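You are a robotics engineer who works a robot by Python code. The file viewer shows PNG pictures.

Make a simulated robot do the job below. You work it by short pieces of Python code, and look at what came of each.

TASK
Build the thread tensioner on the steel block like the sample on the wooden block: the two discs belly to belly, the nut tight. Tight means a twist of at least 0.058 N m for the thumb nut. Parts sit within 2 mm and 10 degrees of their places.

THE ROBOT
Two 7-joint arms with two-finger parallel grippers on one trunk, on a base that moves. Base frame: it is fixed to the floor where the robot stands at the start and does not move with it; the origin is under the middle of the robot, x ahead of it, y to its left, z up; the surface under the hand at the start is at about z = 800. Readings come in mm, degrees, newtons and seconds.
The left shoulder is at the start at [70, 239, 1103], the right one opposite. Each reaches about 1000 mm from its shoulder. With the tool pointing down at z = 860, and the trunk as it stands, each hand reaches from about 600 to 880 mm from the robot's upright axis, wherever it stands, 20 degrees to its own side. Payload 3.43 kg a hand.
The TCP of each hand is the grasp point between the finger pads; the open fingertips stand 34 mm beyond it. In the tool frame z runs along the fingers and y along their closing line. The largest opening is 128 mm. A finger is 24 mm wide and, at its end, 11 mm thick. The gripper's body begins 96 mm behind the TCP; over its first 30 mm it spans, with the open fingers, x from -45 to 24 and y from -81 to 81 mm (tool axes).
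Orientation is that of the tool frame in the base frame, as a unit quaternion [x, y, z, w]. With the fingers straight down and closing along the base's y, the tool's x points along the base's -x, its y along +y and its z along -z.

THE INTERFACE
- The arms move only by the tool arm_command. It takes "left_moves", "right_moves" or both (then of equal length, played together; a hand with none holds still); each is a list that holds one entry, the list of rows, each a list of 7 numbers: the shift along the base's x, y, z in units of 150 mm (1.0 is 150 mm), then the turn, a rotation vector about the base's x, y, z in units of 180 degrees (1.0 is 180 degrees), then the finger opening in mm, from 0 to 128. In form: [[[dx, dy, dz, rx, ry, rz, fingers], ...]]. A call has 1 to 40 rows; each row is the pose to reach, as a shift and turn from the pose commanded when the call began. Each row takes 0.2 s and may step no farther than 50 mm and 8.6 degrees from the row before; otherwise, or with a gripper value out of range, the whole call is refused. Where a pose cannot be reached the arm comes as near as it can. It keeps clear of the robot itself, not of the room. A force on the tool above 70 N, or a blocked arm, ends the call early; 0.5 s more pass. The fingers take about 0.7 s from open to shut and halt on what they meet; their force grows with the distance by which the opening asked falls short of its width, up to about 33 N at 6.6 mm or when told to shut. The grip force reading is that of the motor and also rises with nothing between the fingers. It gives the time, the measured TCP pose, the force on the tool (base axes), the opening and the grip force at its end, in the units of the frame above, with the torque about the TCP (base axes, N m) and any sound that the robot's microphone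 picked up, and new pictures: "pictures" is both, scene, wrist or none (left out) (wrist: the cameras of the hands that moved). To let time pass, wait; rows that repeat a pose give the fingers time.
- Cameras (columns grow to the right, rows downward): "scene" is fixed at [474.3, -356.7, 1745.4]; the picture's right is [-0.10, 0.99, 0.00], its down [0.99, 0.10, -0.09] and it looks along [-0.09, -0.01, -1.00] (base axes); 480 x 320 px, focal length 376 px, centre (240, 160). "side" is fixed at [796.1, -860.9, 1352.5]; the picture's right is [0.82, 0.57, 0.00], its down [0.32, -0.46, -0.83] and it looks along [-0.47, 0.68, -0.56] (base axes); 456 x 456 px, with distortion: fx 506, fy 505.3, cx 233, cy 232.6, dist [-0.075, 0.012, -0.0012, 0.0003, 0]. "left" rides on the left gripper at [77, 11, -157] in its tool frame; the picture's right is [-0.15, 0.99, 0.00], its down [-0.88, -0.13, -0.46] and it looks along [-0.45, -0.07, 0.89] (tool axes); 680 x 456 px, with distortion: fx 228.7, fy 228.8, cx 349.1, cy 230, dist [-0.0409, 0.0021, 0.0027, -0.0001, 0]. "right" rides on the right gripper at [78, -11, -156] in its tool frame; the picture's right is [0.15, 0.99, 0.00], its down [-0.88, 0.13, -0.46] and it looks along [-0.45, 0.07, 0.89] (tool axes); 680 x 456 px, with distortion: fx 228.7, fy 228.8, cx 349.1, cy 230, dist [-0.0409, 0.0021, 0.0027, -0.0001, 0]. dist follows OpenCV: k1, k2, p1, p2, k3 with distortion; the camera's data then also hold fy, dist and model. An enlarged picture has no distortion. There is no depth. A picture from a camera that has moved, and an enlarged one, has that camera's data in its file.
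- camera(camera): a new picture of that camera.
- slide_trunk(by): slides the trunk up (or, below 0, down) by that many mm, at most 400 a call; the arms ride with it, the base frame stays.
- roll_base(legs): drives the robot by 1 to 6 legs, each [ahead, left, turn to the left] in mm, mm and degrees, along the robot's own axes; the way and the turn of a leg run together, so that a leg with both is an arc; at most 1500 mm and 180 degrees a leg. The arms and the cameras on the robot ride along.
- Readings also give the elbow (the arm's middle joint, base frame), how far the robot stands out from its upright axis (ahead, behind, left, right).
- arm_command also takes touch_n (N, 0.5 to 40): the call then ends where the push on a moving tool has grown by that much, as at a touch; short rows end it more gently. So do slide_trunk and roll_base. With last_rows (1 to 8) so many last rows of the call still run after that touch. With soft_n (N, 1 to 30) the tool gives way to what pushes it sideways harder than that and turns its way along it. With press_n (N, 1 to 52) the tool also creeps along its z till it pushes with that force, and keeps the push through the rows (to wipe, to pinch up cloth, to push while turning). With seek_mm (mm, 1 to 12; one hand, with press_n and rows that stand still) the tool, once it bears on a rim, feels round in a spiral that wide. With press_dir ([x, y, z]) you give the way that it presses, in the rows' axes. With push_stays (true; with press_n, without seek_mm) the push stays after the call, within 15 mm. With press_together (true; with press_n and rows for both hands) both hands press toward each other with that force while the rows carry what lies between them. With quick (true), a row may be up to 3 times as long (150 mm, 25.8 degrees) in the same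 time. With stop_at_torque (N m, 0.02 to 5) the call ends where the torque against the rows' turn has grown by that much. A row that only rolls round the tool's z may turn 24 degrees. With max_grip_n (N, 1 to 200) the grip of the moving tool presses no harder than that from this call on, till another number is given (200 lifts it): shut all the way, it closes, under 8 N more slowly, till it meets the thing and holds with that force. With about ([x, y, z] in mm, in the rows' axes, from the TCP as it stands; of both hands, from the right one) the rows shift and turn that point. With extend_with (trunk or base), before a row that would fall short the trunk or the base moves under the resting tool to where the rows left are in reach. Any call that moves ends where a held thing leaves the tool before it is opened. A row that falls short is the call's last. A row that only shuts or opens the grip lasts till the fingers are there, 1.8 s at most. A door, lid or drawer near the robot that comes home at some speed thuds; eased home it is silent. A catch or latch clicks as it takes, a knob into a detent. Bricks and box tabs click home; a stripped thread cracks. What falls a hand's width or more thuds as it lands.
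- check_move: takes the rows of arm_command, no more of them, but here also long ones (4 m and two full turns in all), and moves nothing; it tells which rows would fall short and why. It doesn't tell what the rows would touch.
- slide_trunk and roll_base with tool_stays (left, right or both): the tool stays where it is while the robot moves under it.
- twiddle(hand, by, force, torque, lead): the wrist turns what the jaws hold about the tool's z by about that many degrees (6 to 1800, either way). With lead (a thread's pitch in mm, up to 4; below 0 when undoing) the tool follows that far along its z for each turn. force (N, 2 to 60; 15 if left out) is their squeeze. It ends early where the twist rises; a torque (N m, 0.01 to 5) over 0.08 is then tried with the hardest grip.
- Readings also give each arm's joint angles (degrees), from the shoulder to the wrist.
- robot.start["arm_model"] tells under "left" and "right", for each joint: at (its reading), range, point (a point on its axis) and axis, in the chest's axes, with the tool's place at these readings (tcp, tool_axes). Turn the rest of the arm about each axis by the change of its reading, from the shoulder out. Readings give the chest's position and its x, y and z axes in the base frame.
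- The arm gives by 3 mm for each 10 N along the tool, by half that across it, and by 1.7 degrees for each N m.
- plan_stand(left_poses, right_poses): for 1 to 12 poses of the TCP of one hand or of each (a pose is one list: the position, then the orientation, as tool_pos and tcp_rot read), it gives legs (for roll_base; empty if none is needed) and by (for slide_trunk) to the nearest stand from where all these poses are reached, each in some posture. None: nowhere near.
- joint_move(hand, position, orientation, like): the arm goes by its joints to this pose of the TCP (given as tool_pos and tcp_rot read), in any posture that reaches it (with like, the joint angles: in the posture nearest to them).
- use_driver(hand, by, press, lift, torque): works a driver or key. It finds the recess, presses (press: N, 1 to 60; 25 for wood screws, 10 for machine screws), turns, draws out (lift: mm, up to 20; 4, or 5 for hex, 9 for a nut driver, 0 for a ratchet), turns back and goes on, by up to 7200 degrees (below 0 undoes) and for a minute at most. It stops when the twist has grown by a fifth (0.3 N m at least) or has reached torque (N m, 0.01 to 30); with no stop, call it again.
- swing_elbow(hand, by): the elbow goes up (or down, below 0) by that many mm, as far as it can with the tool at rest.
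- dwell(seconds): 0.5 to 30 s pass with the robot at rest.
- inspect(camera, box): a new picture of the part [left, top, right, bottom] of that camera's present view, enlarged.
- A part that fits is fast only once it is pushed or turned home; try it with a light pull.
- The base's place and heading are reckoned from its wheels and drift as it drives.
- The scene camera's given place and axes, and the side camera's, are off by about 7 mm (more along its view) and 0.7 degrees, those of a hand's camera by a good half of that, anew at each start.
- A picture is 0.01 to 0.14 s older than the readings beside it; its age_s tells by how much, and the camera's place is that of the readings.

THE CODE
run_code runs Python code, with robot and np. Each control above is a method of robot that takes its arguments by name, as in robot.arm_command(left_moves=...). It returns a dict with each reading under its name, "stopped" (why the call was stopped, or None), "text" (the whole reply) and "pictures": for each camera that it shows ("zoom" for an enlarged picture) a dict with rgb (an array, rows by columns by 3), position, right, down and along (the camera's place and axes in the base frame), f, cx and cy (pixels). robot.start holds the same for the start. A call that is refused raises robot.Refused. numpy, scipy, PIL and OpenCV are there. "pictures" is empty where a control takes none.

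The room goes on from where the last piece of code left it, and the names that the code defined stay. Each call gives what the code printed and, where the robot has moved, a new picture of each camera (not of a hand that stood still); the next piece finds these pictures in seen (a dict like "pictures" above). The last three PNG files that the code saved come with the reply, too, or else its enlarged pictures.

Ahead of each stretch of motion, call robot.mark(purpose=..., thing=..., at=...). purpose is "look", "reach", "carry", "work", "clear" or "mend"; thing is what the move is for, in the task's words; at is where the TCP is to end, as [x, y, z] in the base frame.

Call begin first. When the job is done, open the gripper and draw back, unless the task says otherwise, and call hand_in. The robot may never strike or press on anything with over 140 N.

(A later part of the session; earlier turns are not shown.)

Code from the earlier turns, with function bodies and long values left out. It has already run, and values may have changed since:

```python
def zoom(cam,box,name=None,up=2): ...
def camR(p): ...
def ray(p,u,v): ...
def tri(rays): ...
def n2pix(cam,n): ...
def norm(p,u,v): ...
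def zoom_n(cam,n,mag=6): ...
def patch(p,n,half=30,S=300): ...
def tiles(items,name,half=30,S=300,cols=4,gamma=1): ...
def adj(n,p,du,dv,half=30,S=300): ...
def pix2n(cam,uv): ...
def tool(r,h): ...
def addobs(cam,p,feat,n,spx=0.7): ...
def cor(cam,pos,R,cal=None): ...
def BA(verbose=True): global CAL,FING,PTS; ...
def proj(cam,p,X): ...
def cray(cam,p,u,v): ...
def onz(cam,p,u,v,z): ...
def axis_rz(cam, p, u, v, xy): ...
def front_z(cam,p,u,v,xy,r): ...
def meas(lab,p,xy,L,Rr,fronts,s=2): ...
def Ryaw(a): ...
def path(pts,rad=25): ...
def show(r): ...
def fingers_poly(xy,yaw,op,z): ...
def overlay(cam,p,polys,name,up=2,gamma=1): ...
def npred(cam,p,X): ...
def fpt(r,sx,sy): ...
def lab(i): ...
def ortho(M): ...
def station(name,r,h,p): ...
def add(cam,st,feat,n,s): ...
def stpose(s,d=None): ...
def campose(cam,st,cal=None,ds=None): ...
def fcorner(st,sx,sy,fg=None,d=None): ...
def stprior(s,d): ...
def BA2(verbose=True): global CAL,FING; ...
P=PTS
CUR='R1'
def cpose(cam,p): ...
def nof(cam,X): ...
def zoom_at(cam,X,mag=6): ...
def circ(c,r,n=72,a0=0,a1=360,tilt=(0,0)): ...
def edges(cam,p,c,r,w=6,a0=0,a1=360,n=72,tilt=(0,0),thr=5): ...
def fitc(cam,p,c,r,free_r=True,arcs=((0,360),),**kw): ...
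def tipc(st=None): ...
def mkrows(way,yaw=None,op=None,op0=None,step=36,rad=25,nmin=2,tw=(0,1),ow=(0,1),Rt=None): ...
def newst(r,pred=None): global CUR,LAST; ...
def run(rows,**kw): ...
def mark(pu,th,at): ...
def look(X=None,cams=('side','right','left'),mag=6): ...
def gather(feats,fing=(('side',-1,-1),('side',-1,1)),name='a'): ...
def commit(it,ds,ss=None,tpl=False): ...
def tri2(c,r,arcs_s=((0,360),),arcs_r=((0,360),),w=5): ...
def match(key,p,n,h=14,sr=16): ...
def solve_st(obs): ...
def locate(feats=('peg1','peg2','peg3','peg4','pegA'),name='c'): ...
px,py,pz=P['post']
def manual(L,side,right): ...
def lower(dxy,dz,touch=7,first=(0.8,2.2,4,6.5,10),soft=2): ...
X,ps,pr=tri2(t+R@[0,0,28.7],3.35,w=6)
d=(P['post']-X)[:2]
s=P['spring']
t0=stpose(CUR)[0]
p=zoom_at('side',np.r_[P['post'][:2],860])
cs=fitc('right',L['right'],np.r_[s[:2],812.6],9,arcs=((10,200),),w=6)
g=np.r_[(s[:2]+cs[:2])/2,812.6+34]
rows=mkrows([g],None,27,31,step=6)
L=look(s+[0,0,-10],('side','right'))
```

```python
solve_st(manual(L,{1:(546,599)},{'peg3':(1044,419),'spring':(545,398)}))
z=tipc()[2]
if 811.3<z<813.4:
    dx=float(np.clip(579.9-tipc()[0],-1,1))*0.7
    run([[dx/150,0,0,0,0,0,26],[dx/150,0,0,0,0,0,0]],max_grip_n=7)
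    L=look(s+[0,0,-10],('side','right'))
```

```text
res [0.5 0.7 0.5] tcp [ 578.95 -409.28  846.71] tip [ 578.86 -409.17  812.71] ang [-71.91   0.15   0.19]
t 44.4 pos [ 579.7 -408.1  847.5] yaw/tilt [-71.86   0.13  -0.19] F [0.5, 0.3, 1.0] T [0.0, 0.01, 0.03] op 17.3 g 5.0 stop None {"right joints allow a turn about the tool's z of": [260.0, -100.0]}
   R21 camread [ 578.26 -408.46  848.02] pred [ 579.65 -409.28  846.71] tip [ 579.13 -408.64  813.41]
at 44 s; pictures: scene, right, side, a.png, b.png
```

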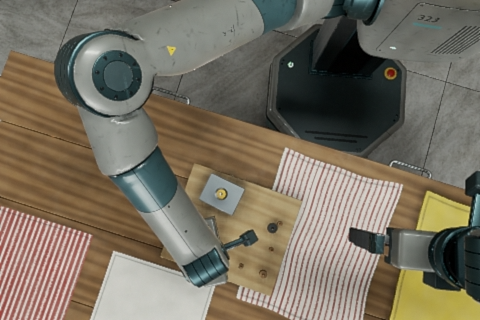

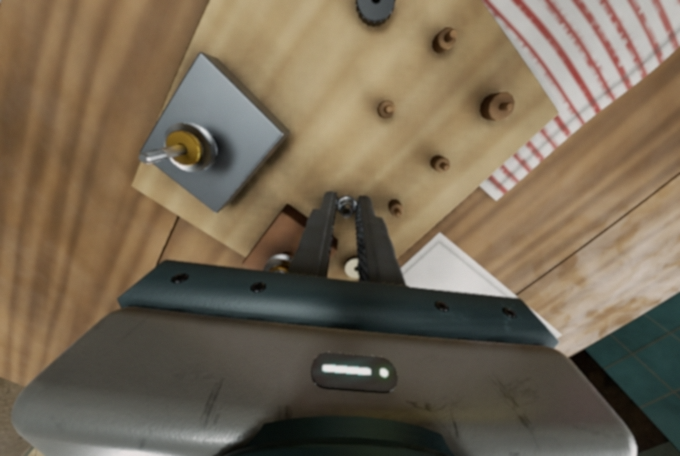

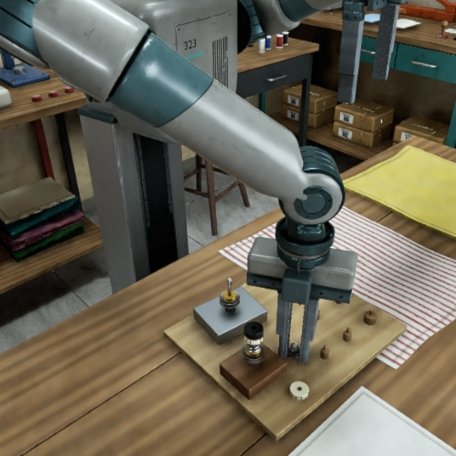

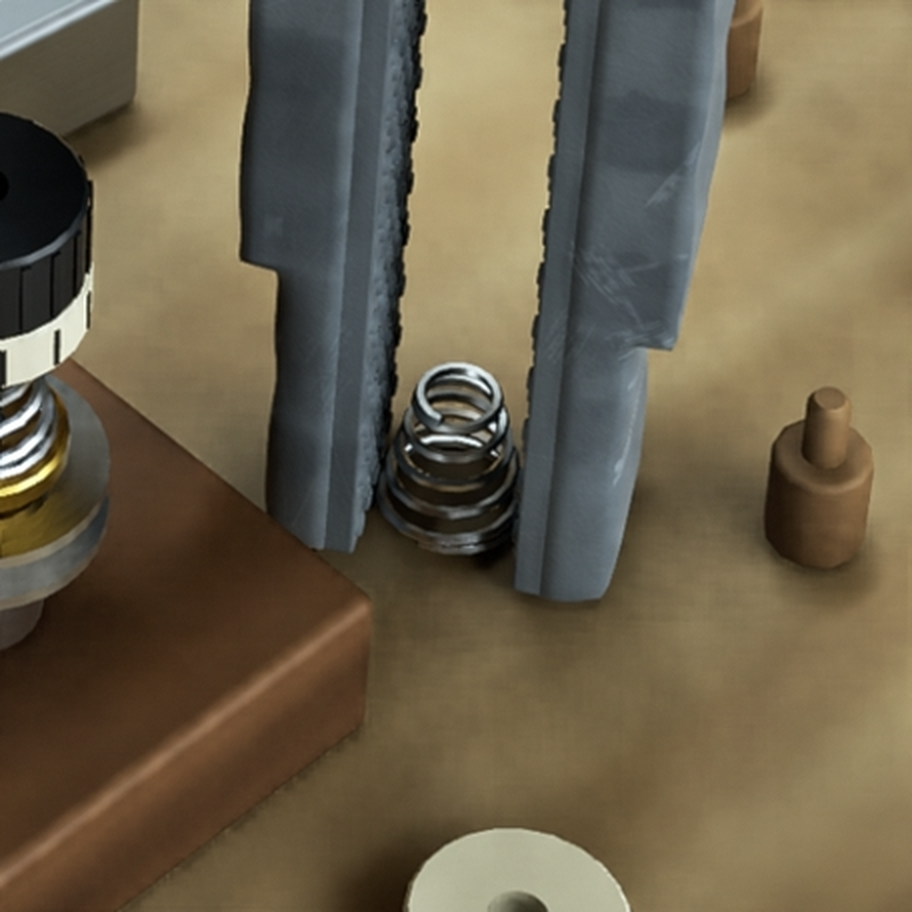

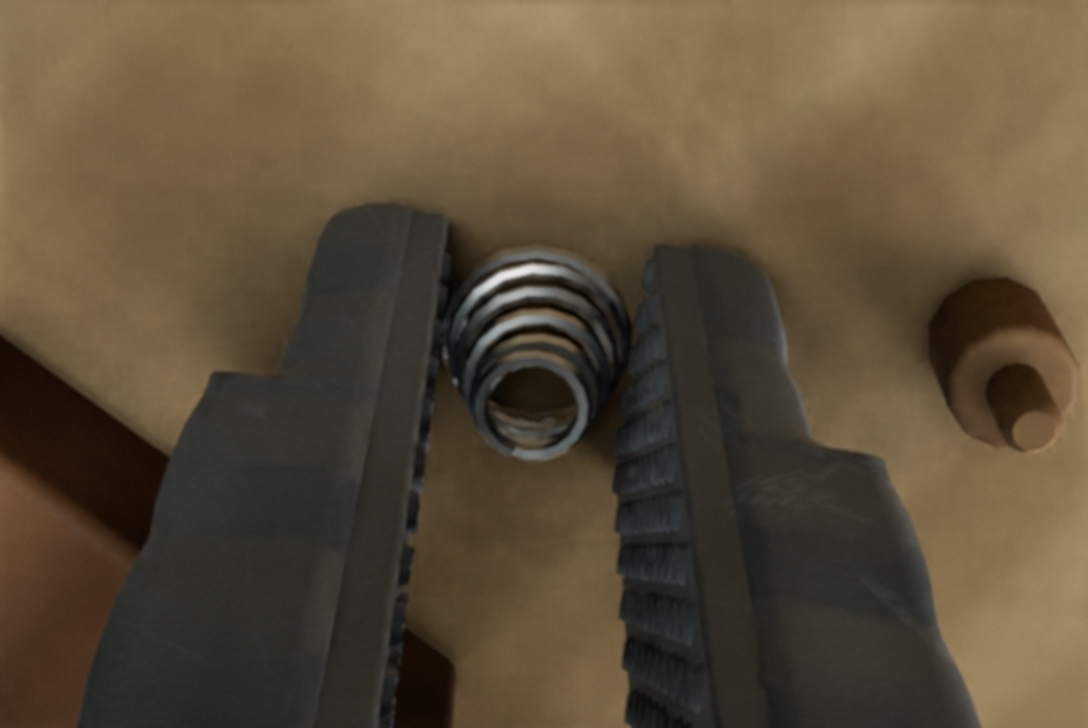

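```python
t0=stpose(CUR)[0]
mark('carry','spring',[px,py,899])
run(mkrows([t0+[0,0,10]],None,0,step=5))
L=look(s+[0,0,-2],('side','right'))
```

```text
t 45.3 pos [ 580.  -407.8  856.8] yaw/tilt [-71.86   0.13  -0.19] F [0.4, 0.8, -0.3] T [0.0, 0.0, 0.01] op 17.3 g 5.2 stop None {"right joints allow a turn about the tool's z of": [260.0, -100.0]}
   R22 camread [ 578.84 -409.26  855.91] pred [ 579.2  -408.61  857.41] tip [ 579.26 -408.62  822.71]
at 45 s; pictures: scene, right, side, a.png, b.png
```

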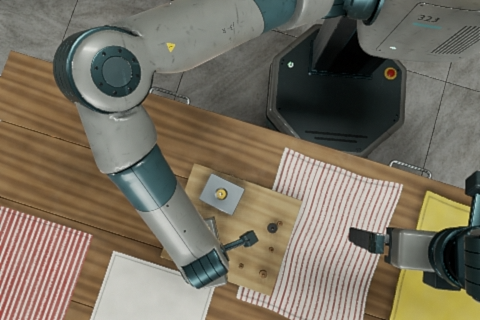

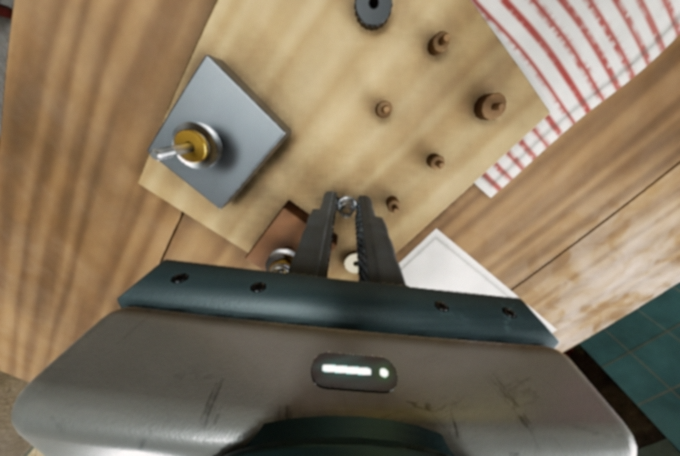

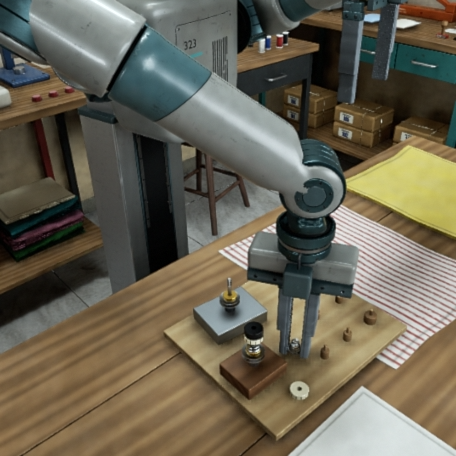

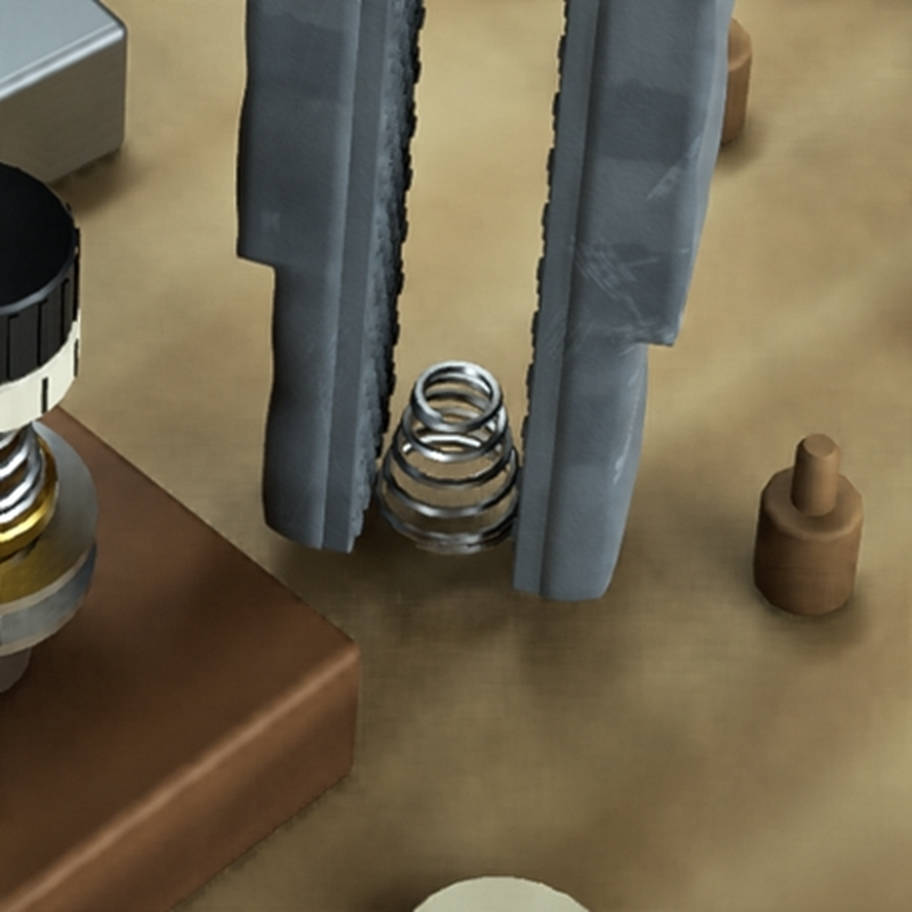

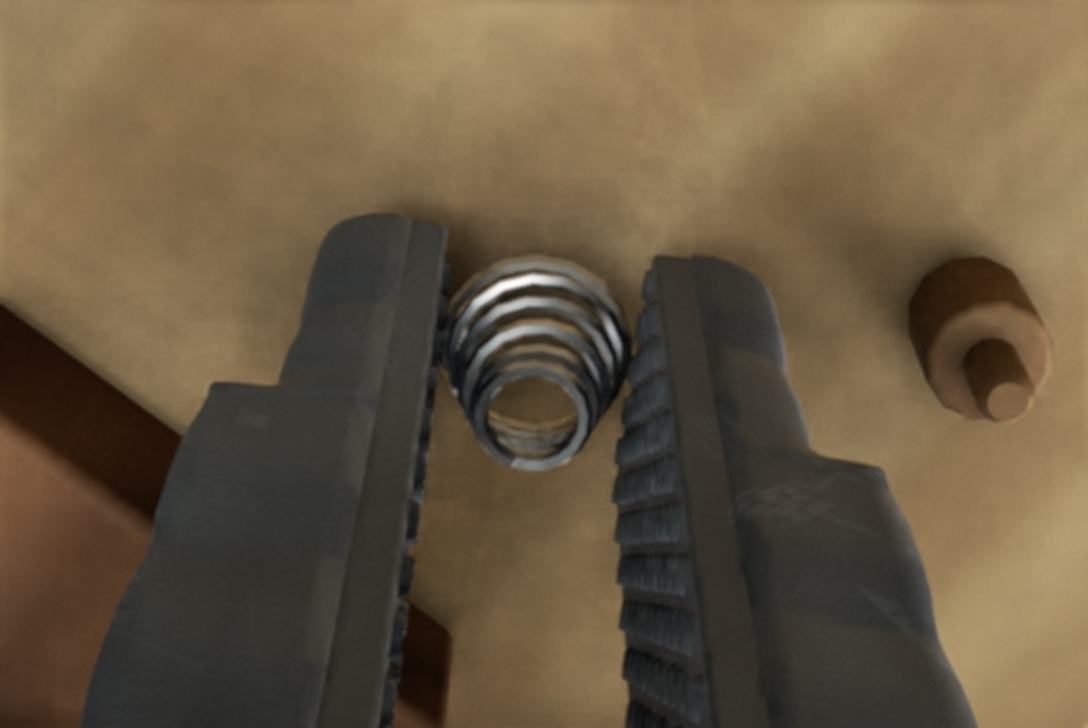

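```python
t0=stpose(CUR)[0]
rows=mkrows([t0+[0,0,52],[px+35,py,947],[px+.3,py-.4,947],[px+.3,py-.4,933]],-54,0,step=21,rad=22,tw=(.3,.75))
run(rows)
locate(name=None)
L=look(P['post']+[0,0,8],('side','right'))
```

```text
t 48.1 pos [ 465.1 -401.9  932.7] yaw/tilt [-54.26   0.25   0.26] F [0.0, 0.1, -0.4] T [0.03, 0.05, 0.02] op 17.3 g 4.8 stop None {"right joints allow a turn about the tool's z of": [270.0, -90.0]}
   R23 camread [ 466.08 -402.22  933.98] pred [ 465.29 -401.51  933.  ] tip [ 465.39 -401.78  899.23]
match [0.93 0.96 0.97 0.91 0.95 0.96 0.94]
res [0.6 0.9 0.6 0.5 0.3 1.8 1.9] tcp [ 466.15 -401.82  933.75] tip [ 466.04 -401.71  899.76] ang [-54.2    0.17   0.19]
at 48 s; pictures: scene, right, side, a.png, b.png
```

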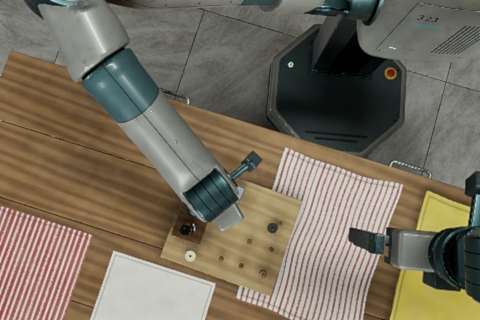

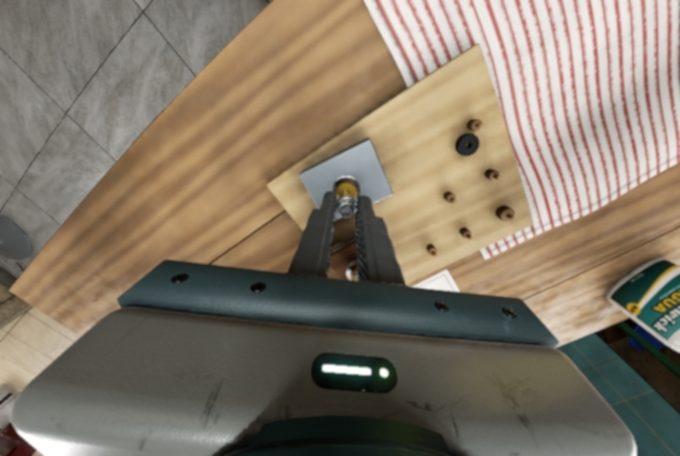

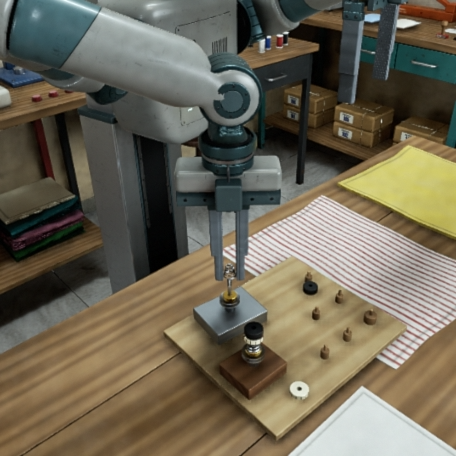

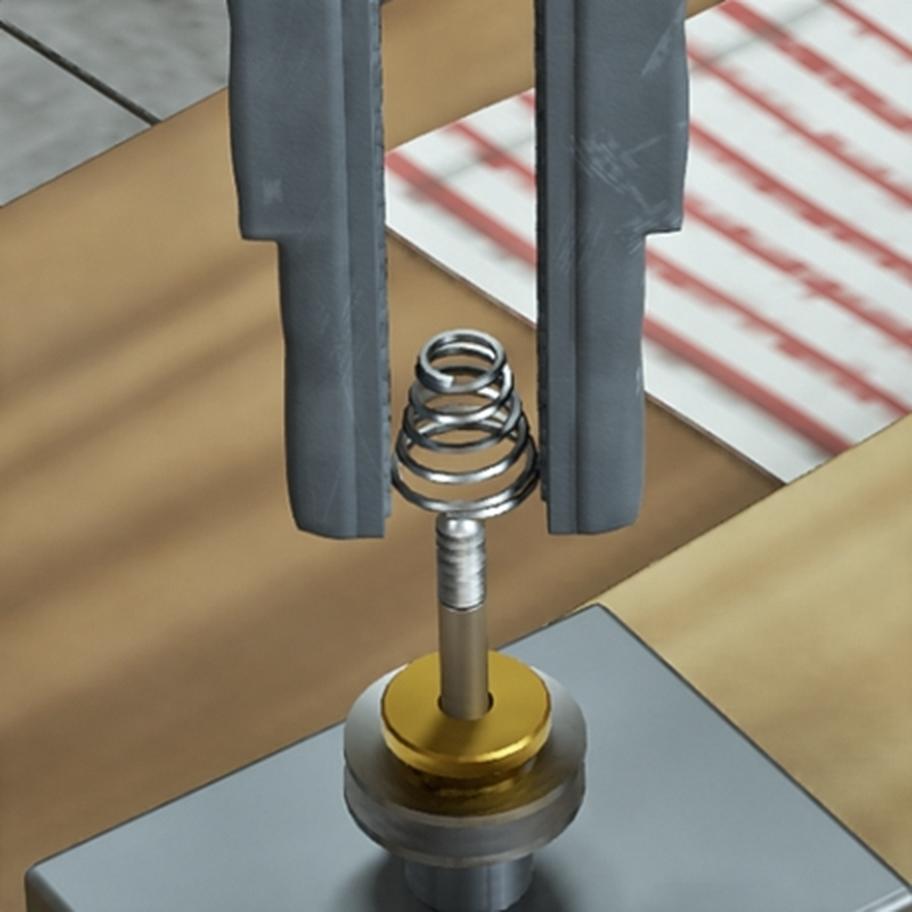

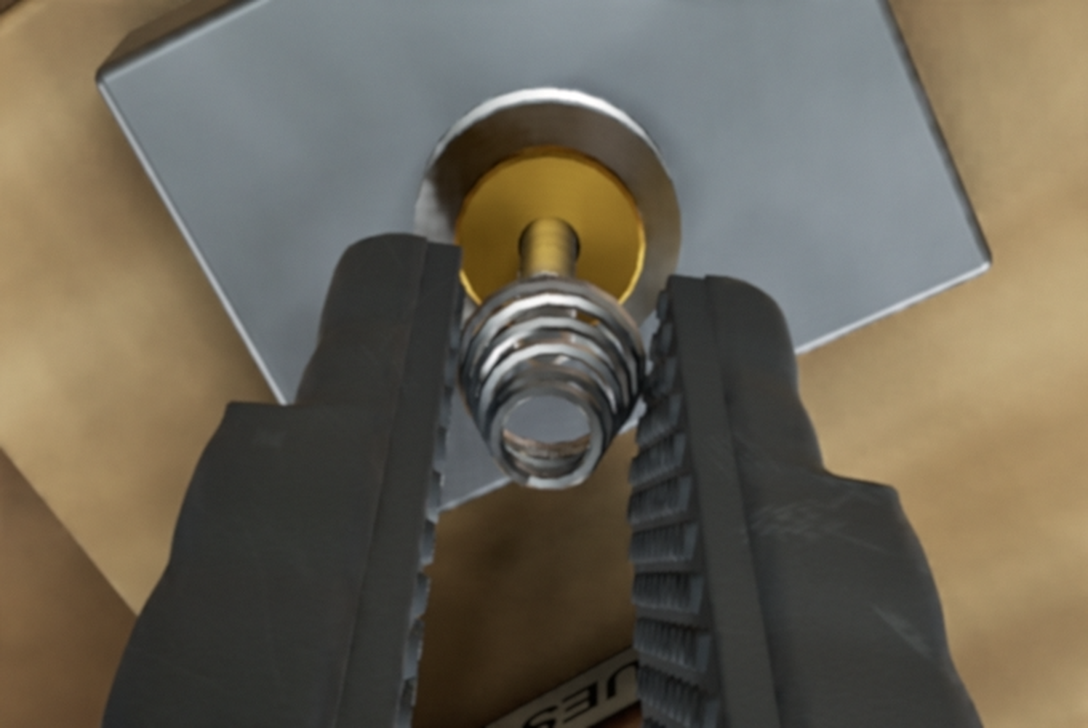

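```python
Xt=tri([cray('side',L['side'],462/2,359/2),cray('right',L['right'],545/1.6,439/1.6)])
Xb=tri([cray('side',L['side'],466/2,470/2),cray('right',L['right'],552/1.6,368/1.6)]);print(Xt,Xb)
X=Xt[0]*.7+Xb[0]*.3;d=(P['post']-X)[:2];print(d)
assert np.linalg.norm(d)<2.5
r=lower(d,(Xt[0][2]-17.9)-863.2,touch=4,first=(1,3.5,7.5,12),soft=1.5)
L=look(np.r_[P['post'][:2],870],('side','right'))
```

```text
(array([ 465.55, -401.39,  916.39]), [np.float64(0.10686925622145763), np.float64(0.10686925622158341)]) (array([ 465.65, -400.96,  899.38]), [np.float64(0.0033867570138640534), np.float64(0.003386757013903571)])
[-0.59  0.15]
t 50.6 pos [ 465.5 -400.6  898. ] yaw/tilt [-54.26   0.25   0.26] F [-0.2, -0.5, -0.4] T [-0.04, 0.01, -0.02] op 17.3 g 5.0 stop None {"right joints allow a turn about the tool's z of": [270.0, -90.0]}
   R24 camread [ 464.3  -401.27  898.47] pred None tip [ 464.76 -400.8   864.24]
at 51 s; pictures: scene, right, side, a.png, b.png
```

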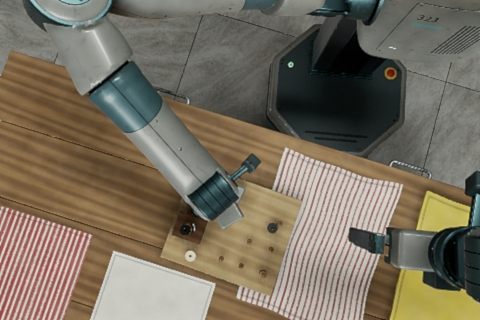

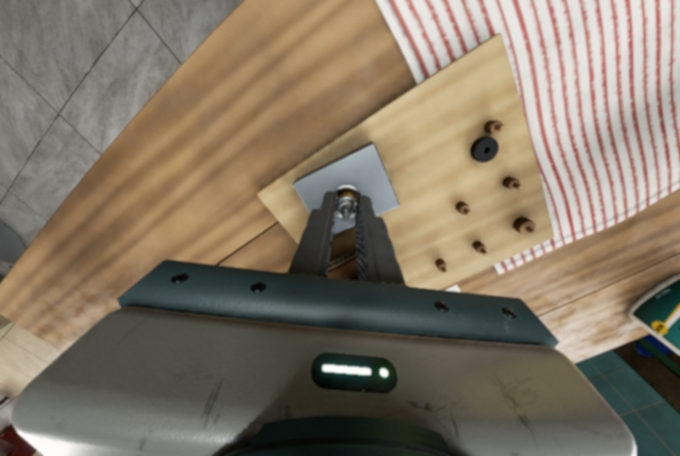

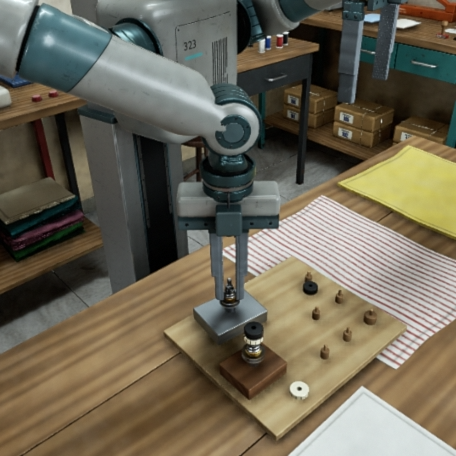

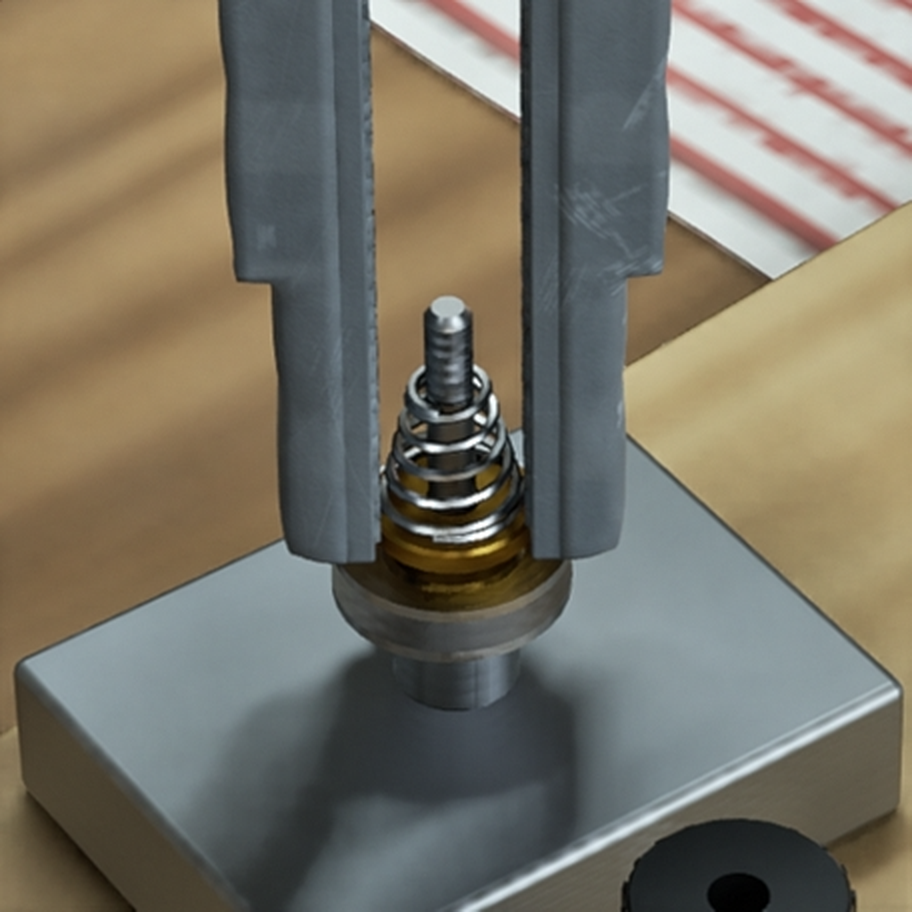

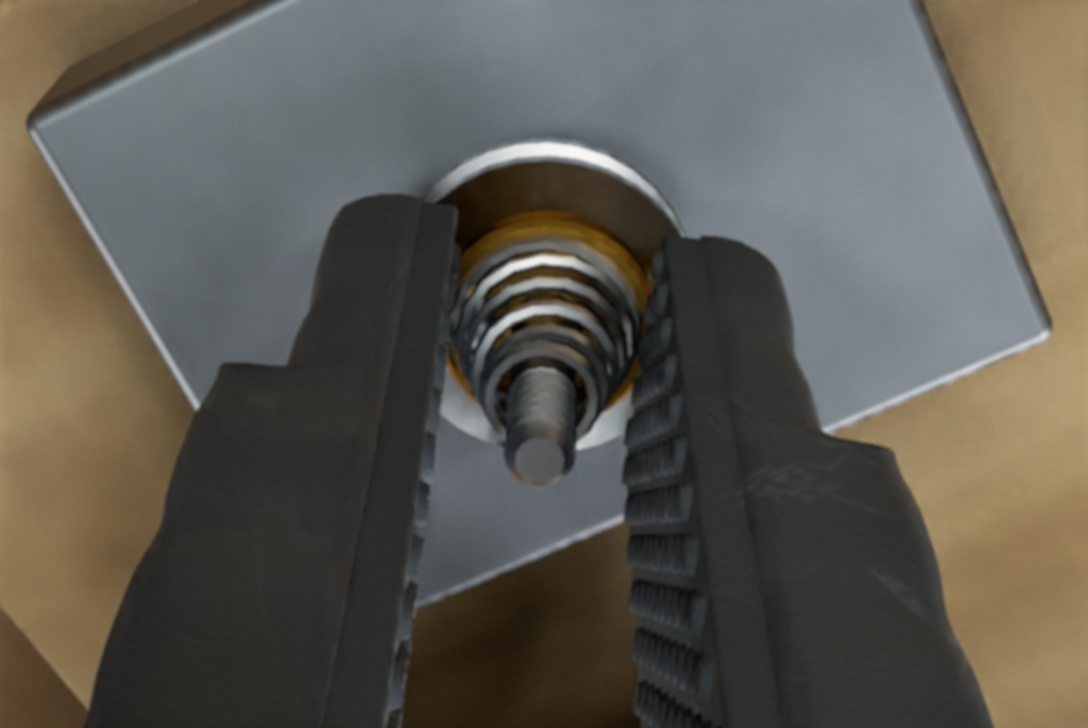

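```python
mark('clear','spring',[px,py,950])
run([[0,0,0,0,0,0,30]])
dl=P['dial']
mark('reach','dial',[dl[0],dl[1],847])
t0=stpose(CUR)[0]
rows=mkrows([[t0[0],t0[1],954],[dl[0],dl[1],954],[dl[0],dl[1],860]],-38,37,30,step=30,rad=28,tw=(.25,.65),ow=(0,.4))
run(rows)
L=look(dl+[0,0,4],('side','right'))
print(tipc())
p=zoom_at('side',np.r_[P['post'][:2],865]);overlay('side',p,[circ([px,py,863],10),circ([px,py,881],5)],'c')
```

```text
t 51.3 pos [ 465.1 -400.7  897.6] yaw/tilt [-54.26  -0.16   0.31] F [0.3, 1.1, 0.4] T [0.0, 0.02, -0.03] op 29.7 g 0.0 stop None {'left_mean force': [0.11, 0.17, 0.27], 'right_mean force': [0.32, 0.18, -0.08], "right joints allow a turn about the tool's z of": [270.0, -90.0]}
   R25 camread [ 464.04 -401.63  897.91] pred [ 464.9  -400.94  898.24] tip [ 464.7  -400.91  863.92]
t 54.6 pos [ 618.7 -462.5  861.7] yaw/tilt [-37.81  -0.07  -0.15] F [-0.2, -0.9, 0.1] T [0.0, 0.03, 0.01] op 36.6 g 0.1 stop None {"right joints allow a turn about the tool's z of": [300.0, -50.0]}
   R26 camread [ 618.9  -463.82  861.67] pred [ 618.03 -462.29  860.  ] tip [ 618.57 -462.93  827.12]
[ 618.57 -462.93  827.12]
at 55 s; pictures: scene, right, side, a.png, b.png, c.png
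```

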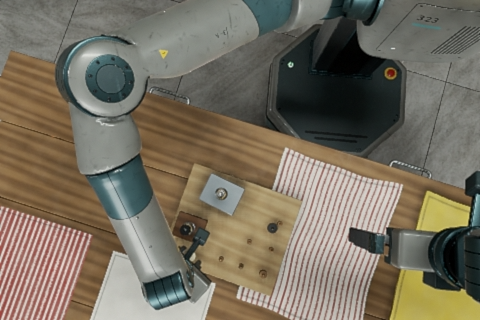

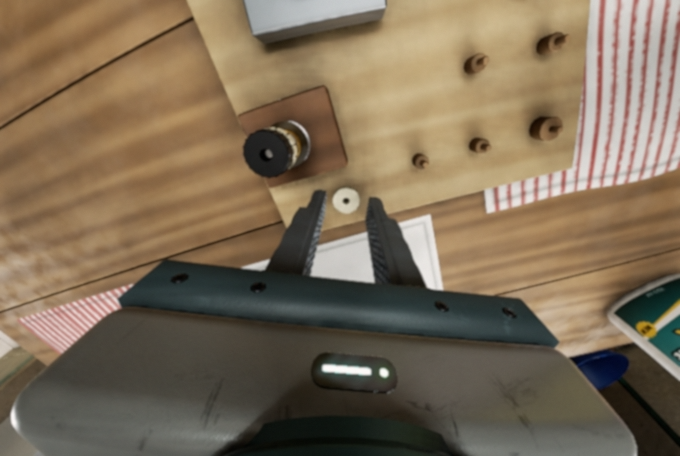

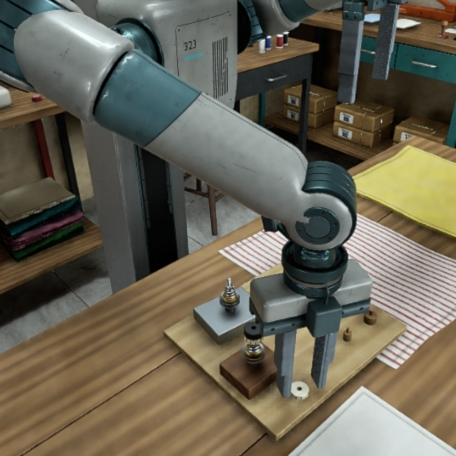

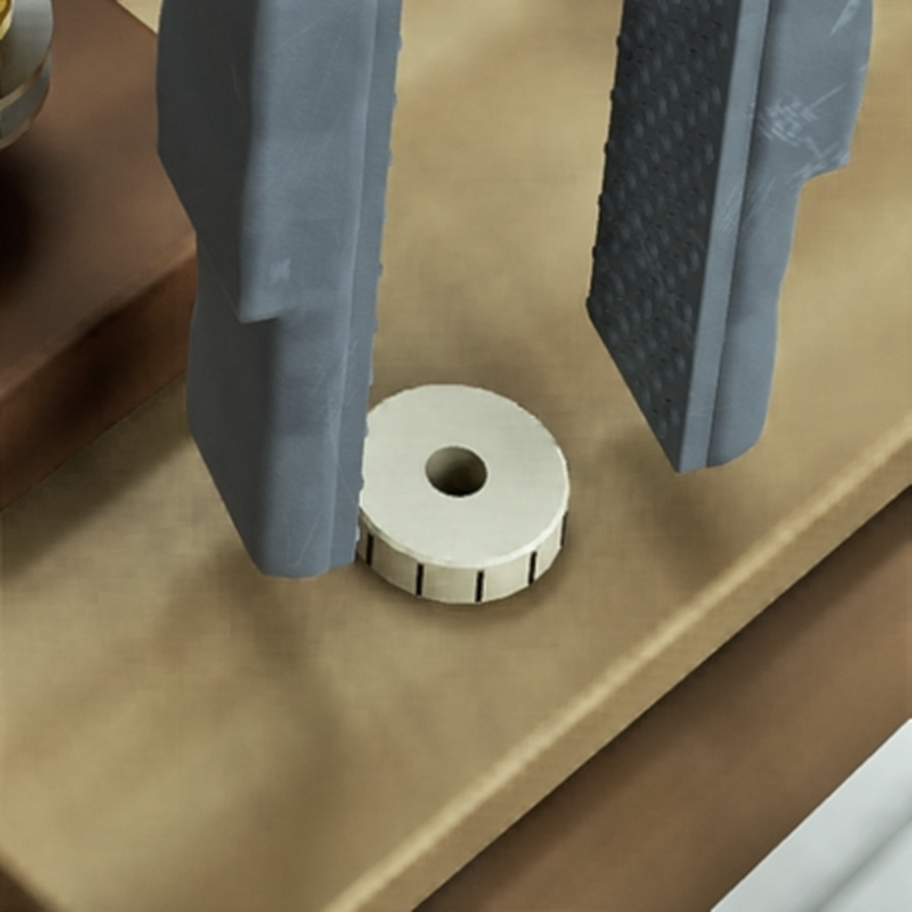

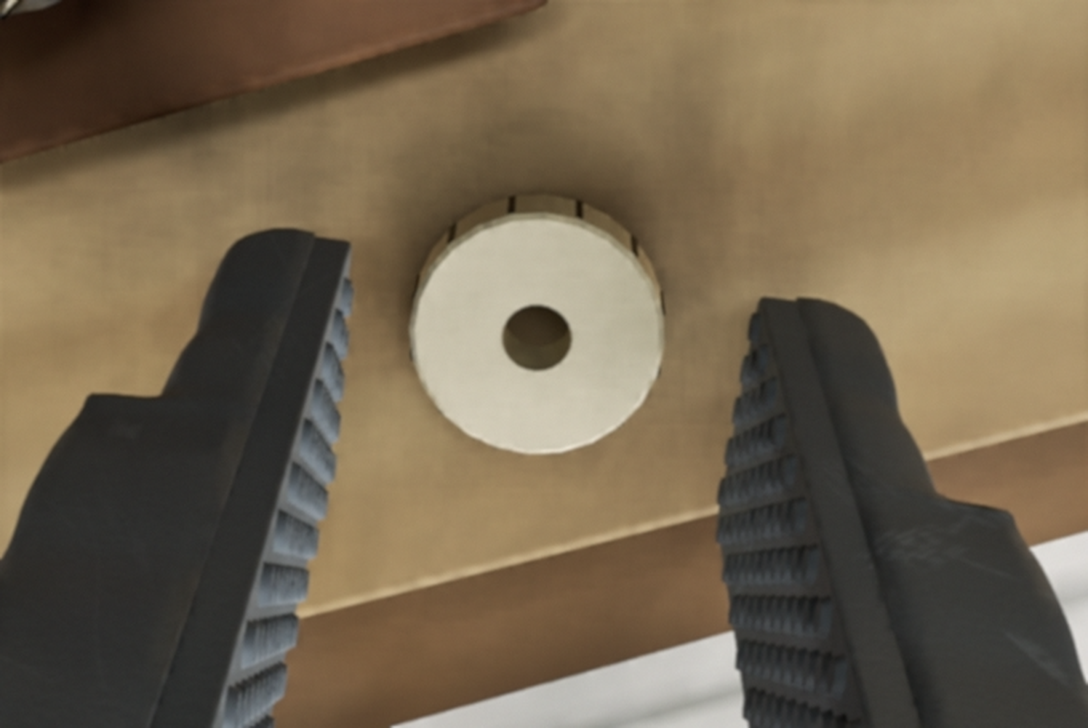

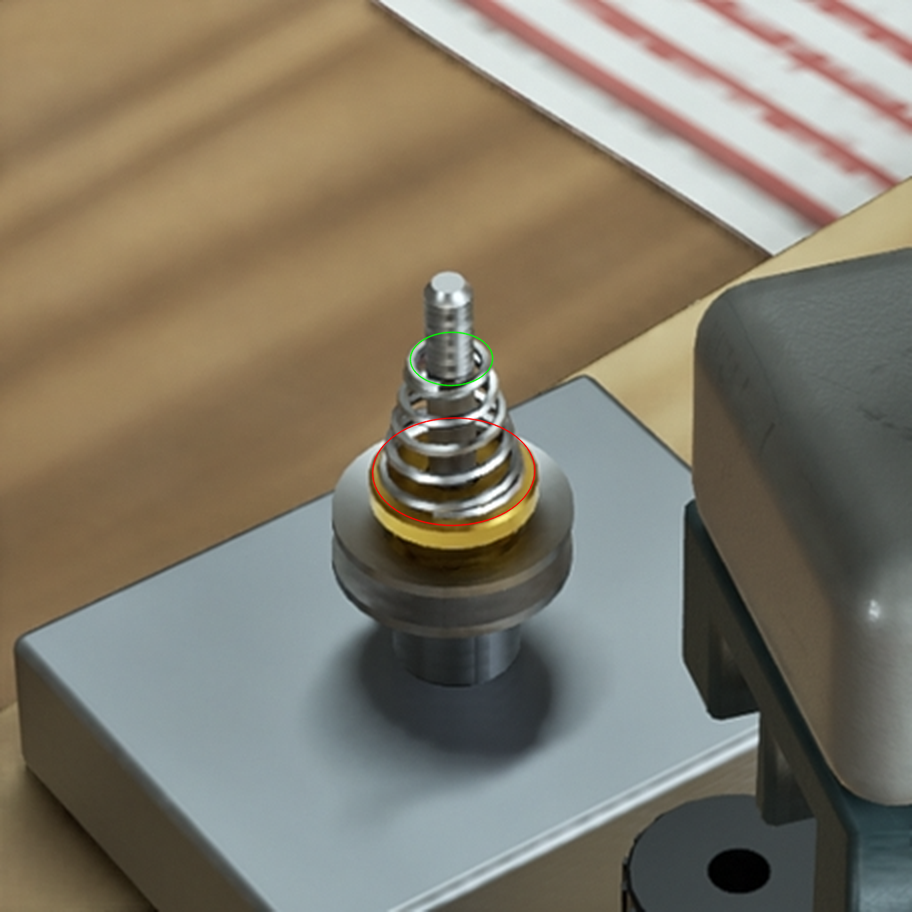

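```python
solve_st(manual(L,{-1:(354,563),1:(679,473)},{'dial':(536,338)}))
g=np.r_[dl[:2],813.6+34]
rows=mkrows([g],None,33.5,37,step=7)
rows.append(rows[-1][:6]+[0])
run(rows,max_grip_n=12)
L=look(cams=('side','right'))
```

```text
res [0.9 0.6 0.3] tcp [ 619.88 -462.8   861.13] tip [ 619.93 -462.88  827.13] ang [-37.92  -0.09  -0.13]
t 56.8 pos [ 617.2 -462.7  847.1] yaw/tilt [-37.92   0.29  -0.5 ] F [-0.5, 0.2, 0.3] T [-0.01, -0.02, 0.01] op 24.3 g 9.1 stop None {"right joints allow a turn about the tool's z of": [300.0, -50.0]}
   R27 camread [ 616.56 -462.85  846.33] pred [ 618.03 -462.29  847.6 ] tip [ 617.21 -462.8   813.01]
at 57 s; pictures: scene, right, side, a.png, b.png
```

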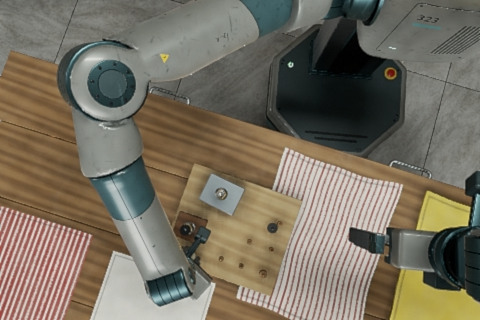

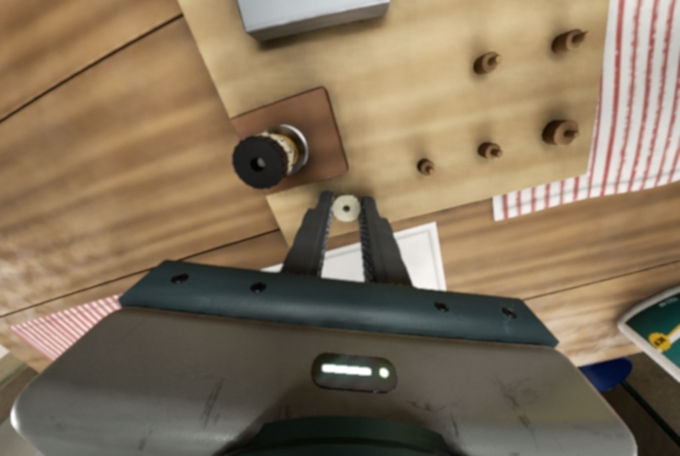

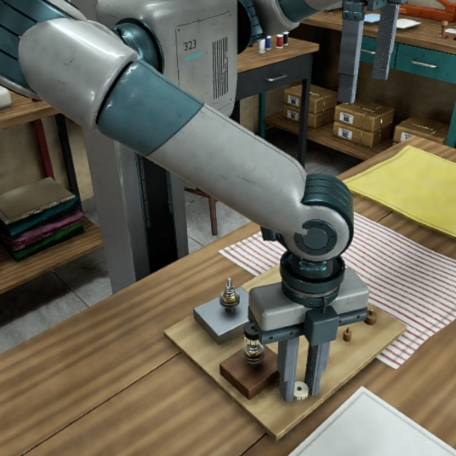

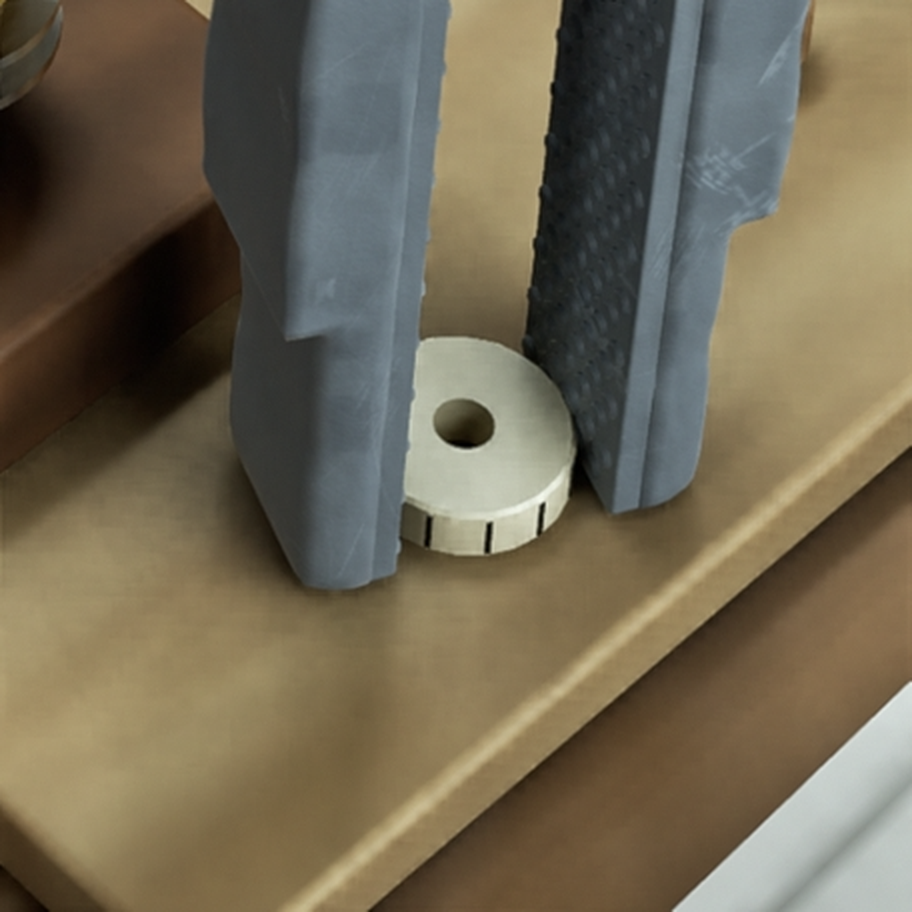

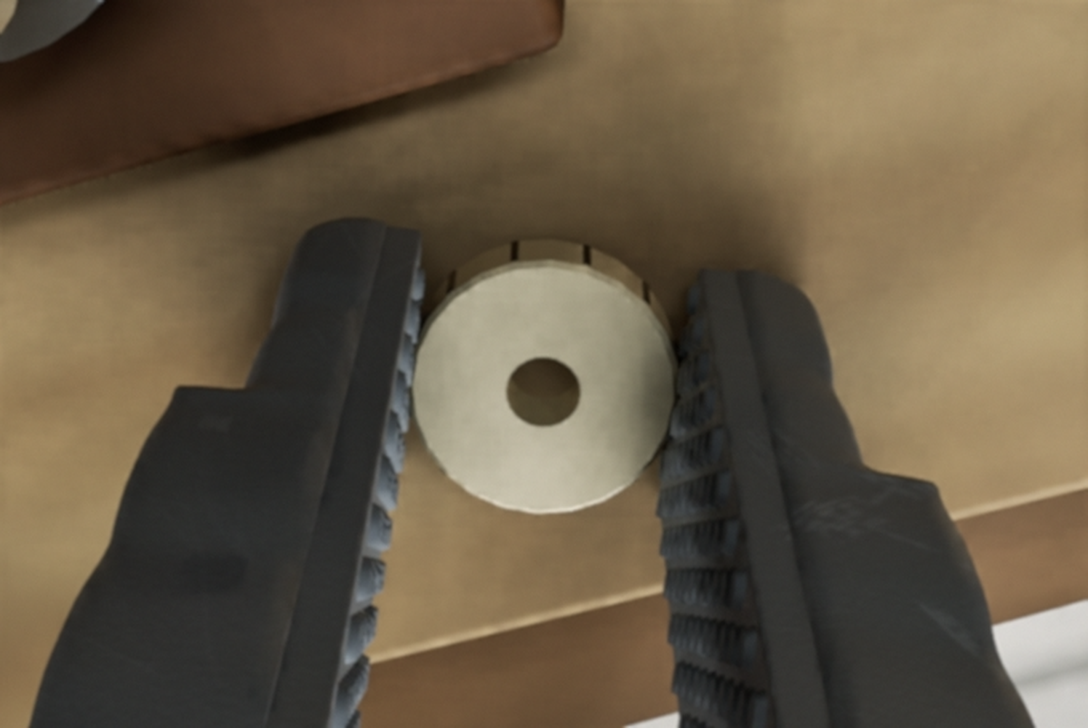

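```python
t0=stpose(CUR)[0]
mark('carry','dial',[px,py,916.5])
rows=mkrows([[t0[0],t0[1]+4,952],[px,py,952],[px,py,933]],-54,0,step=27,rad=30,tw=(.4,.8))
run(rows)
locate(name=None)
L=look(P['post']+[0,0,3],('side','right'))
t,R=stpose(CUR);X,ps,pr=tri2(t+R@[0,0,28],3.35,w=6)
```

```text
t 60.1 pos [ 464.3 -400.9  932.3] yaw/tilt [-54.    -0.31  -0.16] F [-0.4, 0.4, 0.3] T [0.02, -0.01, 0.0] op 24.2 g 9.3 stop None {"right joints allow a turn about the tool's z of": [270.0, -90.0]}
   R28 camread [ 464.05 -401.17  933.43] pred [ 464.99 -401.11  933.  ] tip [ 464.57 -401.09  898.91]
match [0.94 0.96 0.97 0.93 0.95 0.96 0.92]
res [0.2 0.2 0.3 0.3 0.2 0.4 0.4] tcp [ 464.55 -401.25  933.16] tip [ 464.74 -401.33  899.16] ang [-54.01  -0.32  -0.14]
fit side [ 464.43 -400.98  905.16] r 3.39 n 91 med 0.030
fit right [ 464.72 -401.39  905.16] r 3.40 n 90 med 0.017
tri [ 464.64 -401.3   905.46] [np.float64(0.007424485793919478), np.float64(0.007424485793833477)] in tool [ 0.05 -0.04 27.7 ] to post [  0.35   0.19 -12.47]
at 60 s; pictures: scene, right, side, a.png, b.png
```

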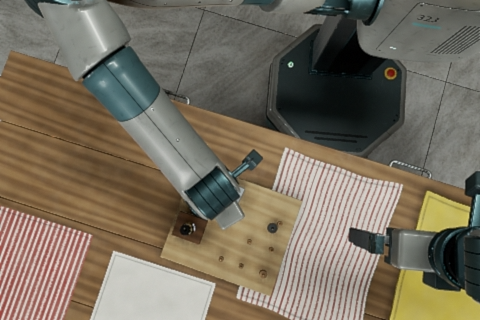

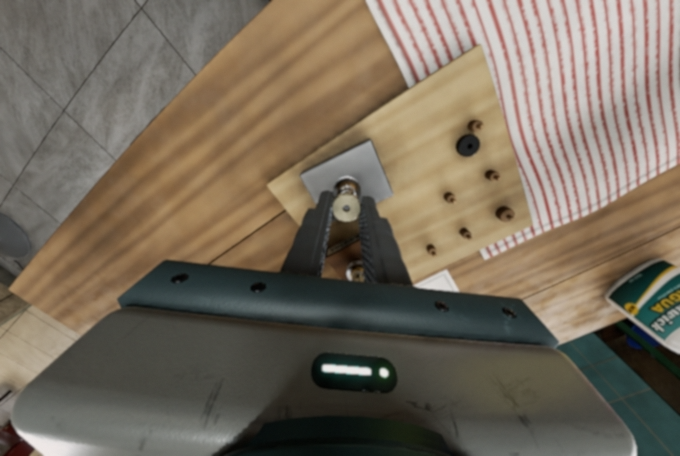

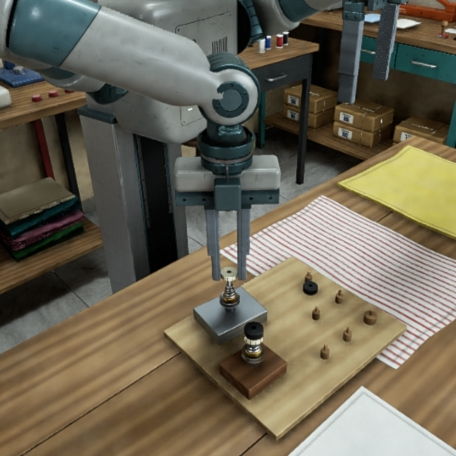

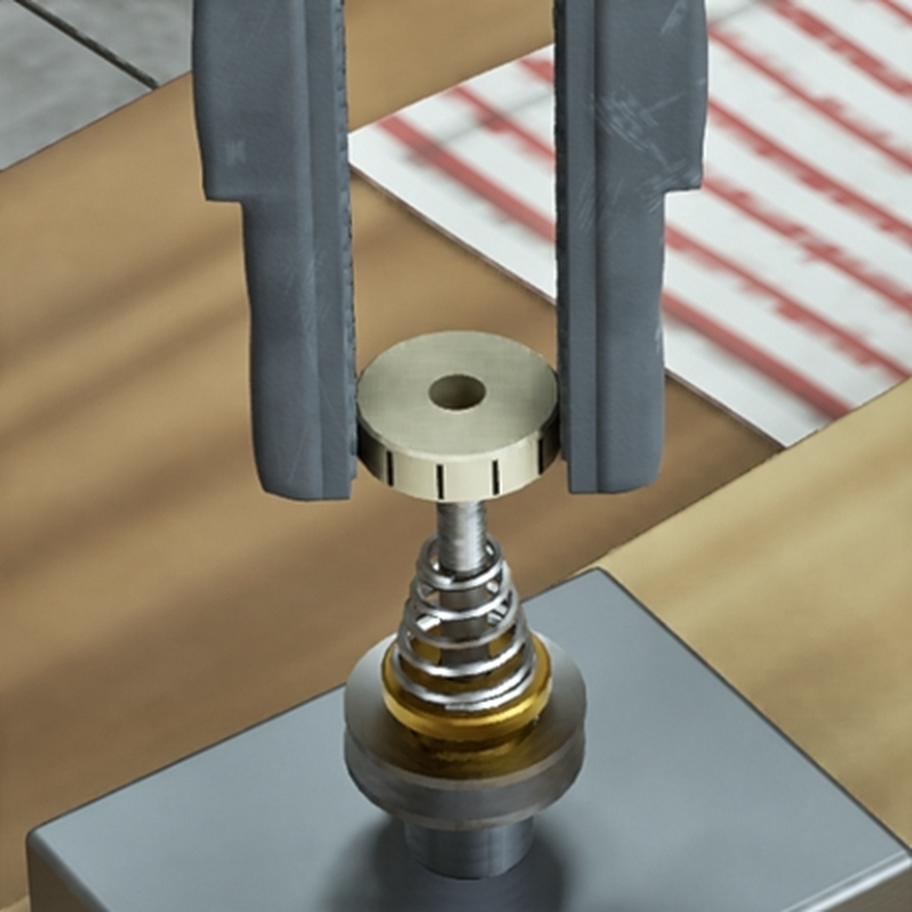

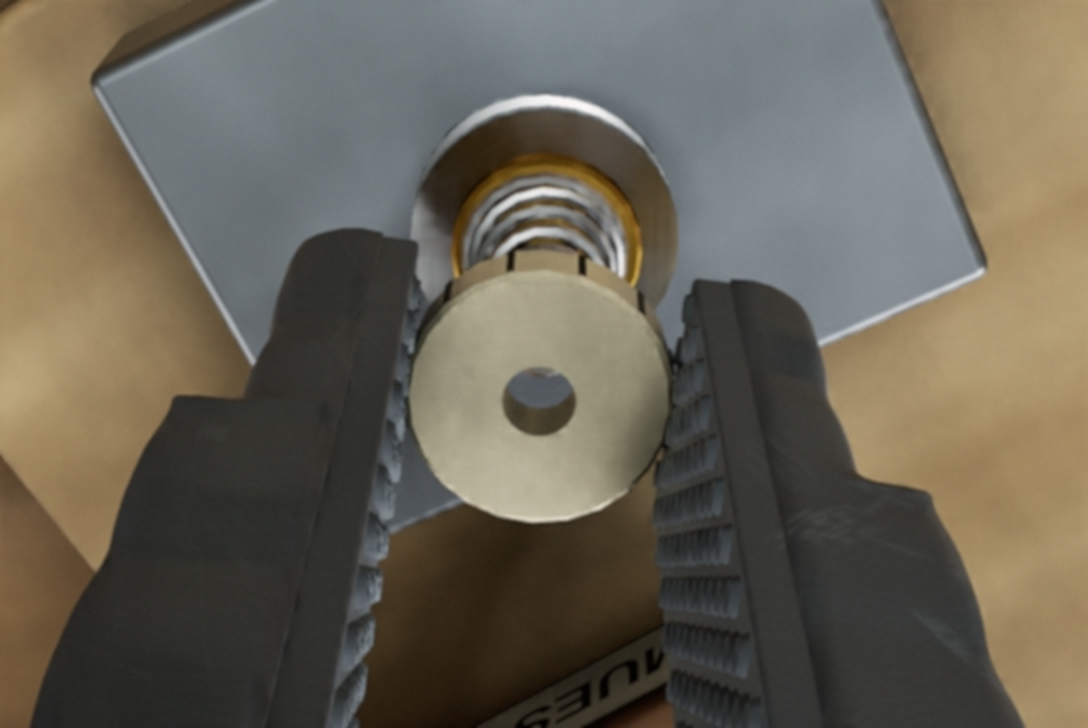

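```python
d=(P['post']-X)[:2]
r=lower(d,X[2]-888.0,touch=6)
L=look(np.r_[P['post'][:2],880],('side','right'))
```

```text
t 62.1 pos [ 464.3 -401.   916.2] yaw/tilt [-54.   -0.2  -0.1] F [0.0, -0.3, 1.2] T [0.05, -0.01, 0.01] op 24.2 g 9.6 stop None {"right joints allow a turn about the tool's z of": [270.0, -90.0]}
   R29 camread [ 463.32 -401.32  915.68] pred None tip [ 463.94 -401.23  881.94]
at 62 s; pictures: scene, right, side, a.png, b.png
```

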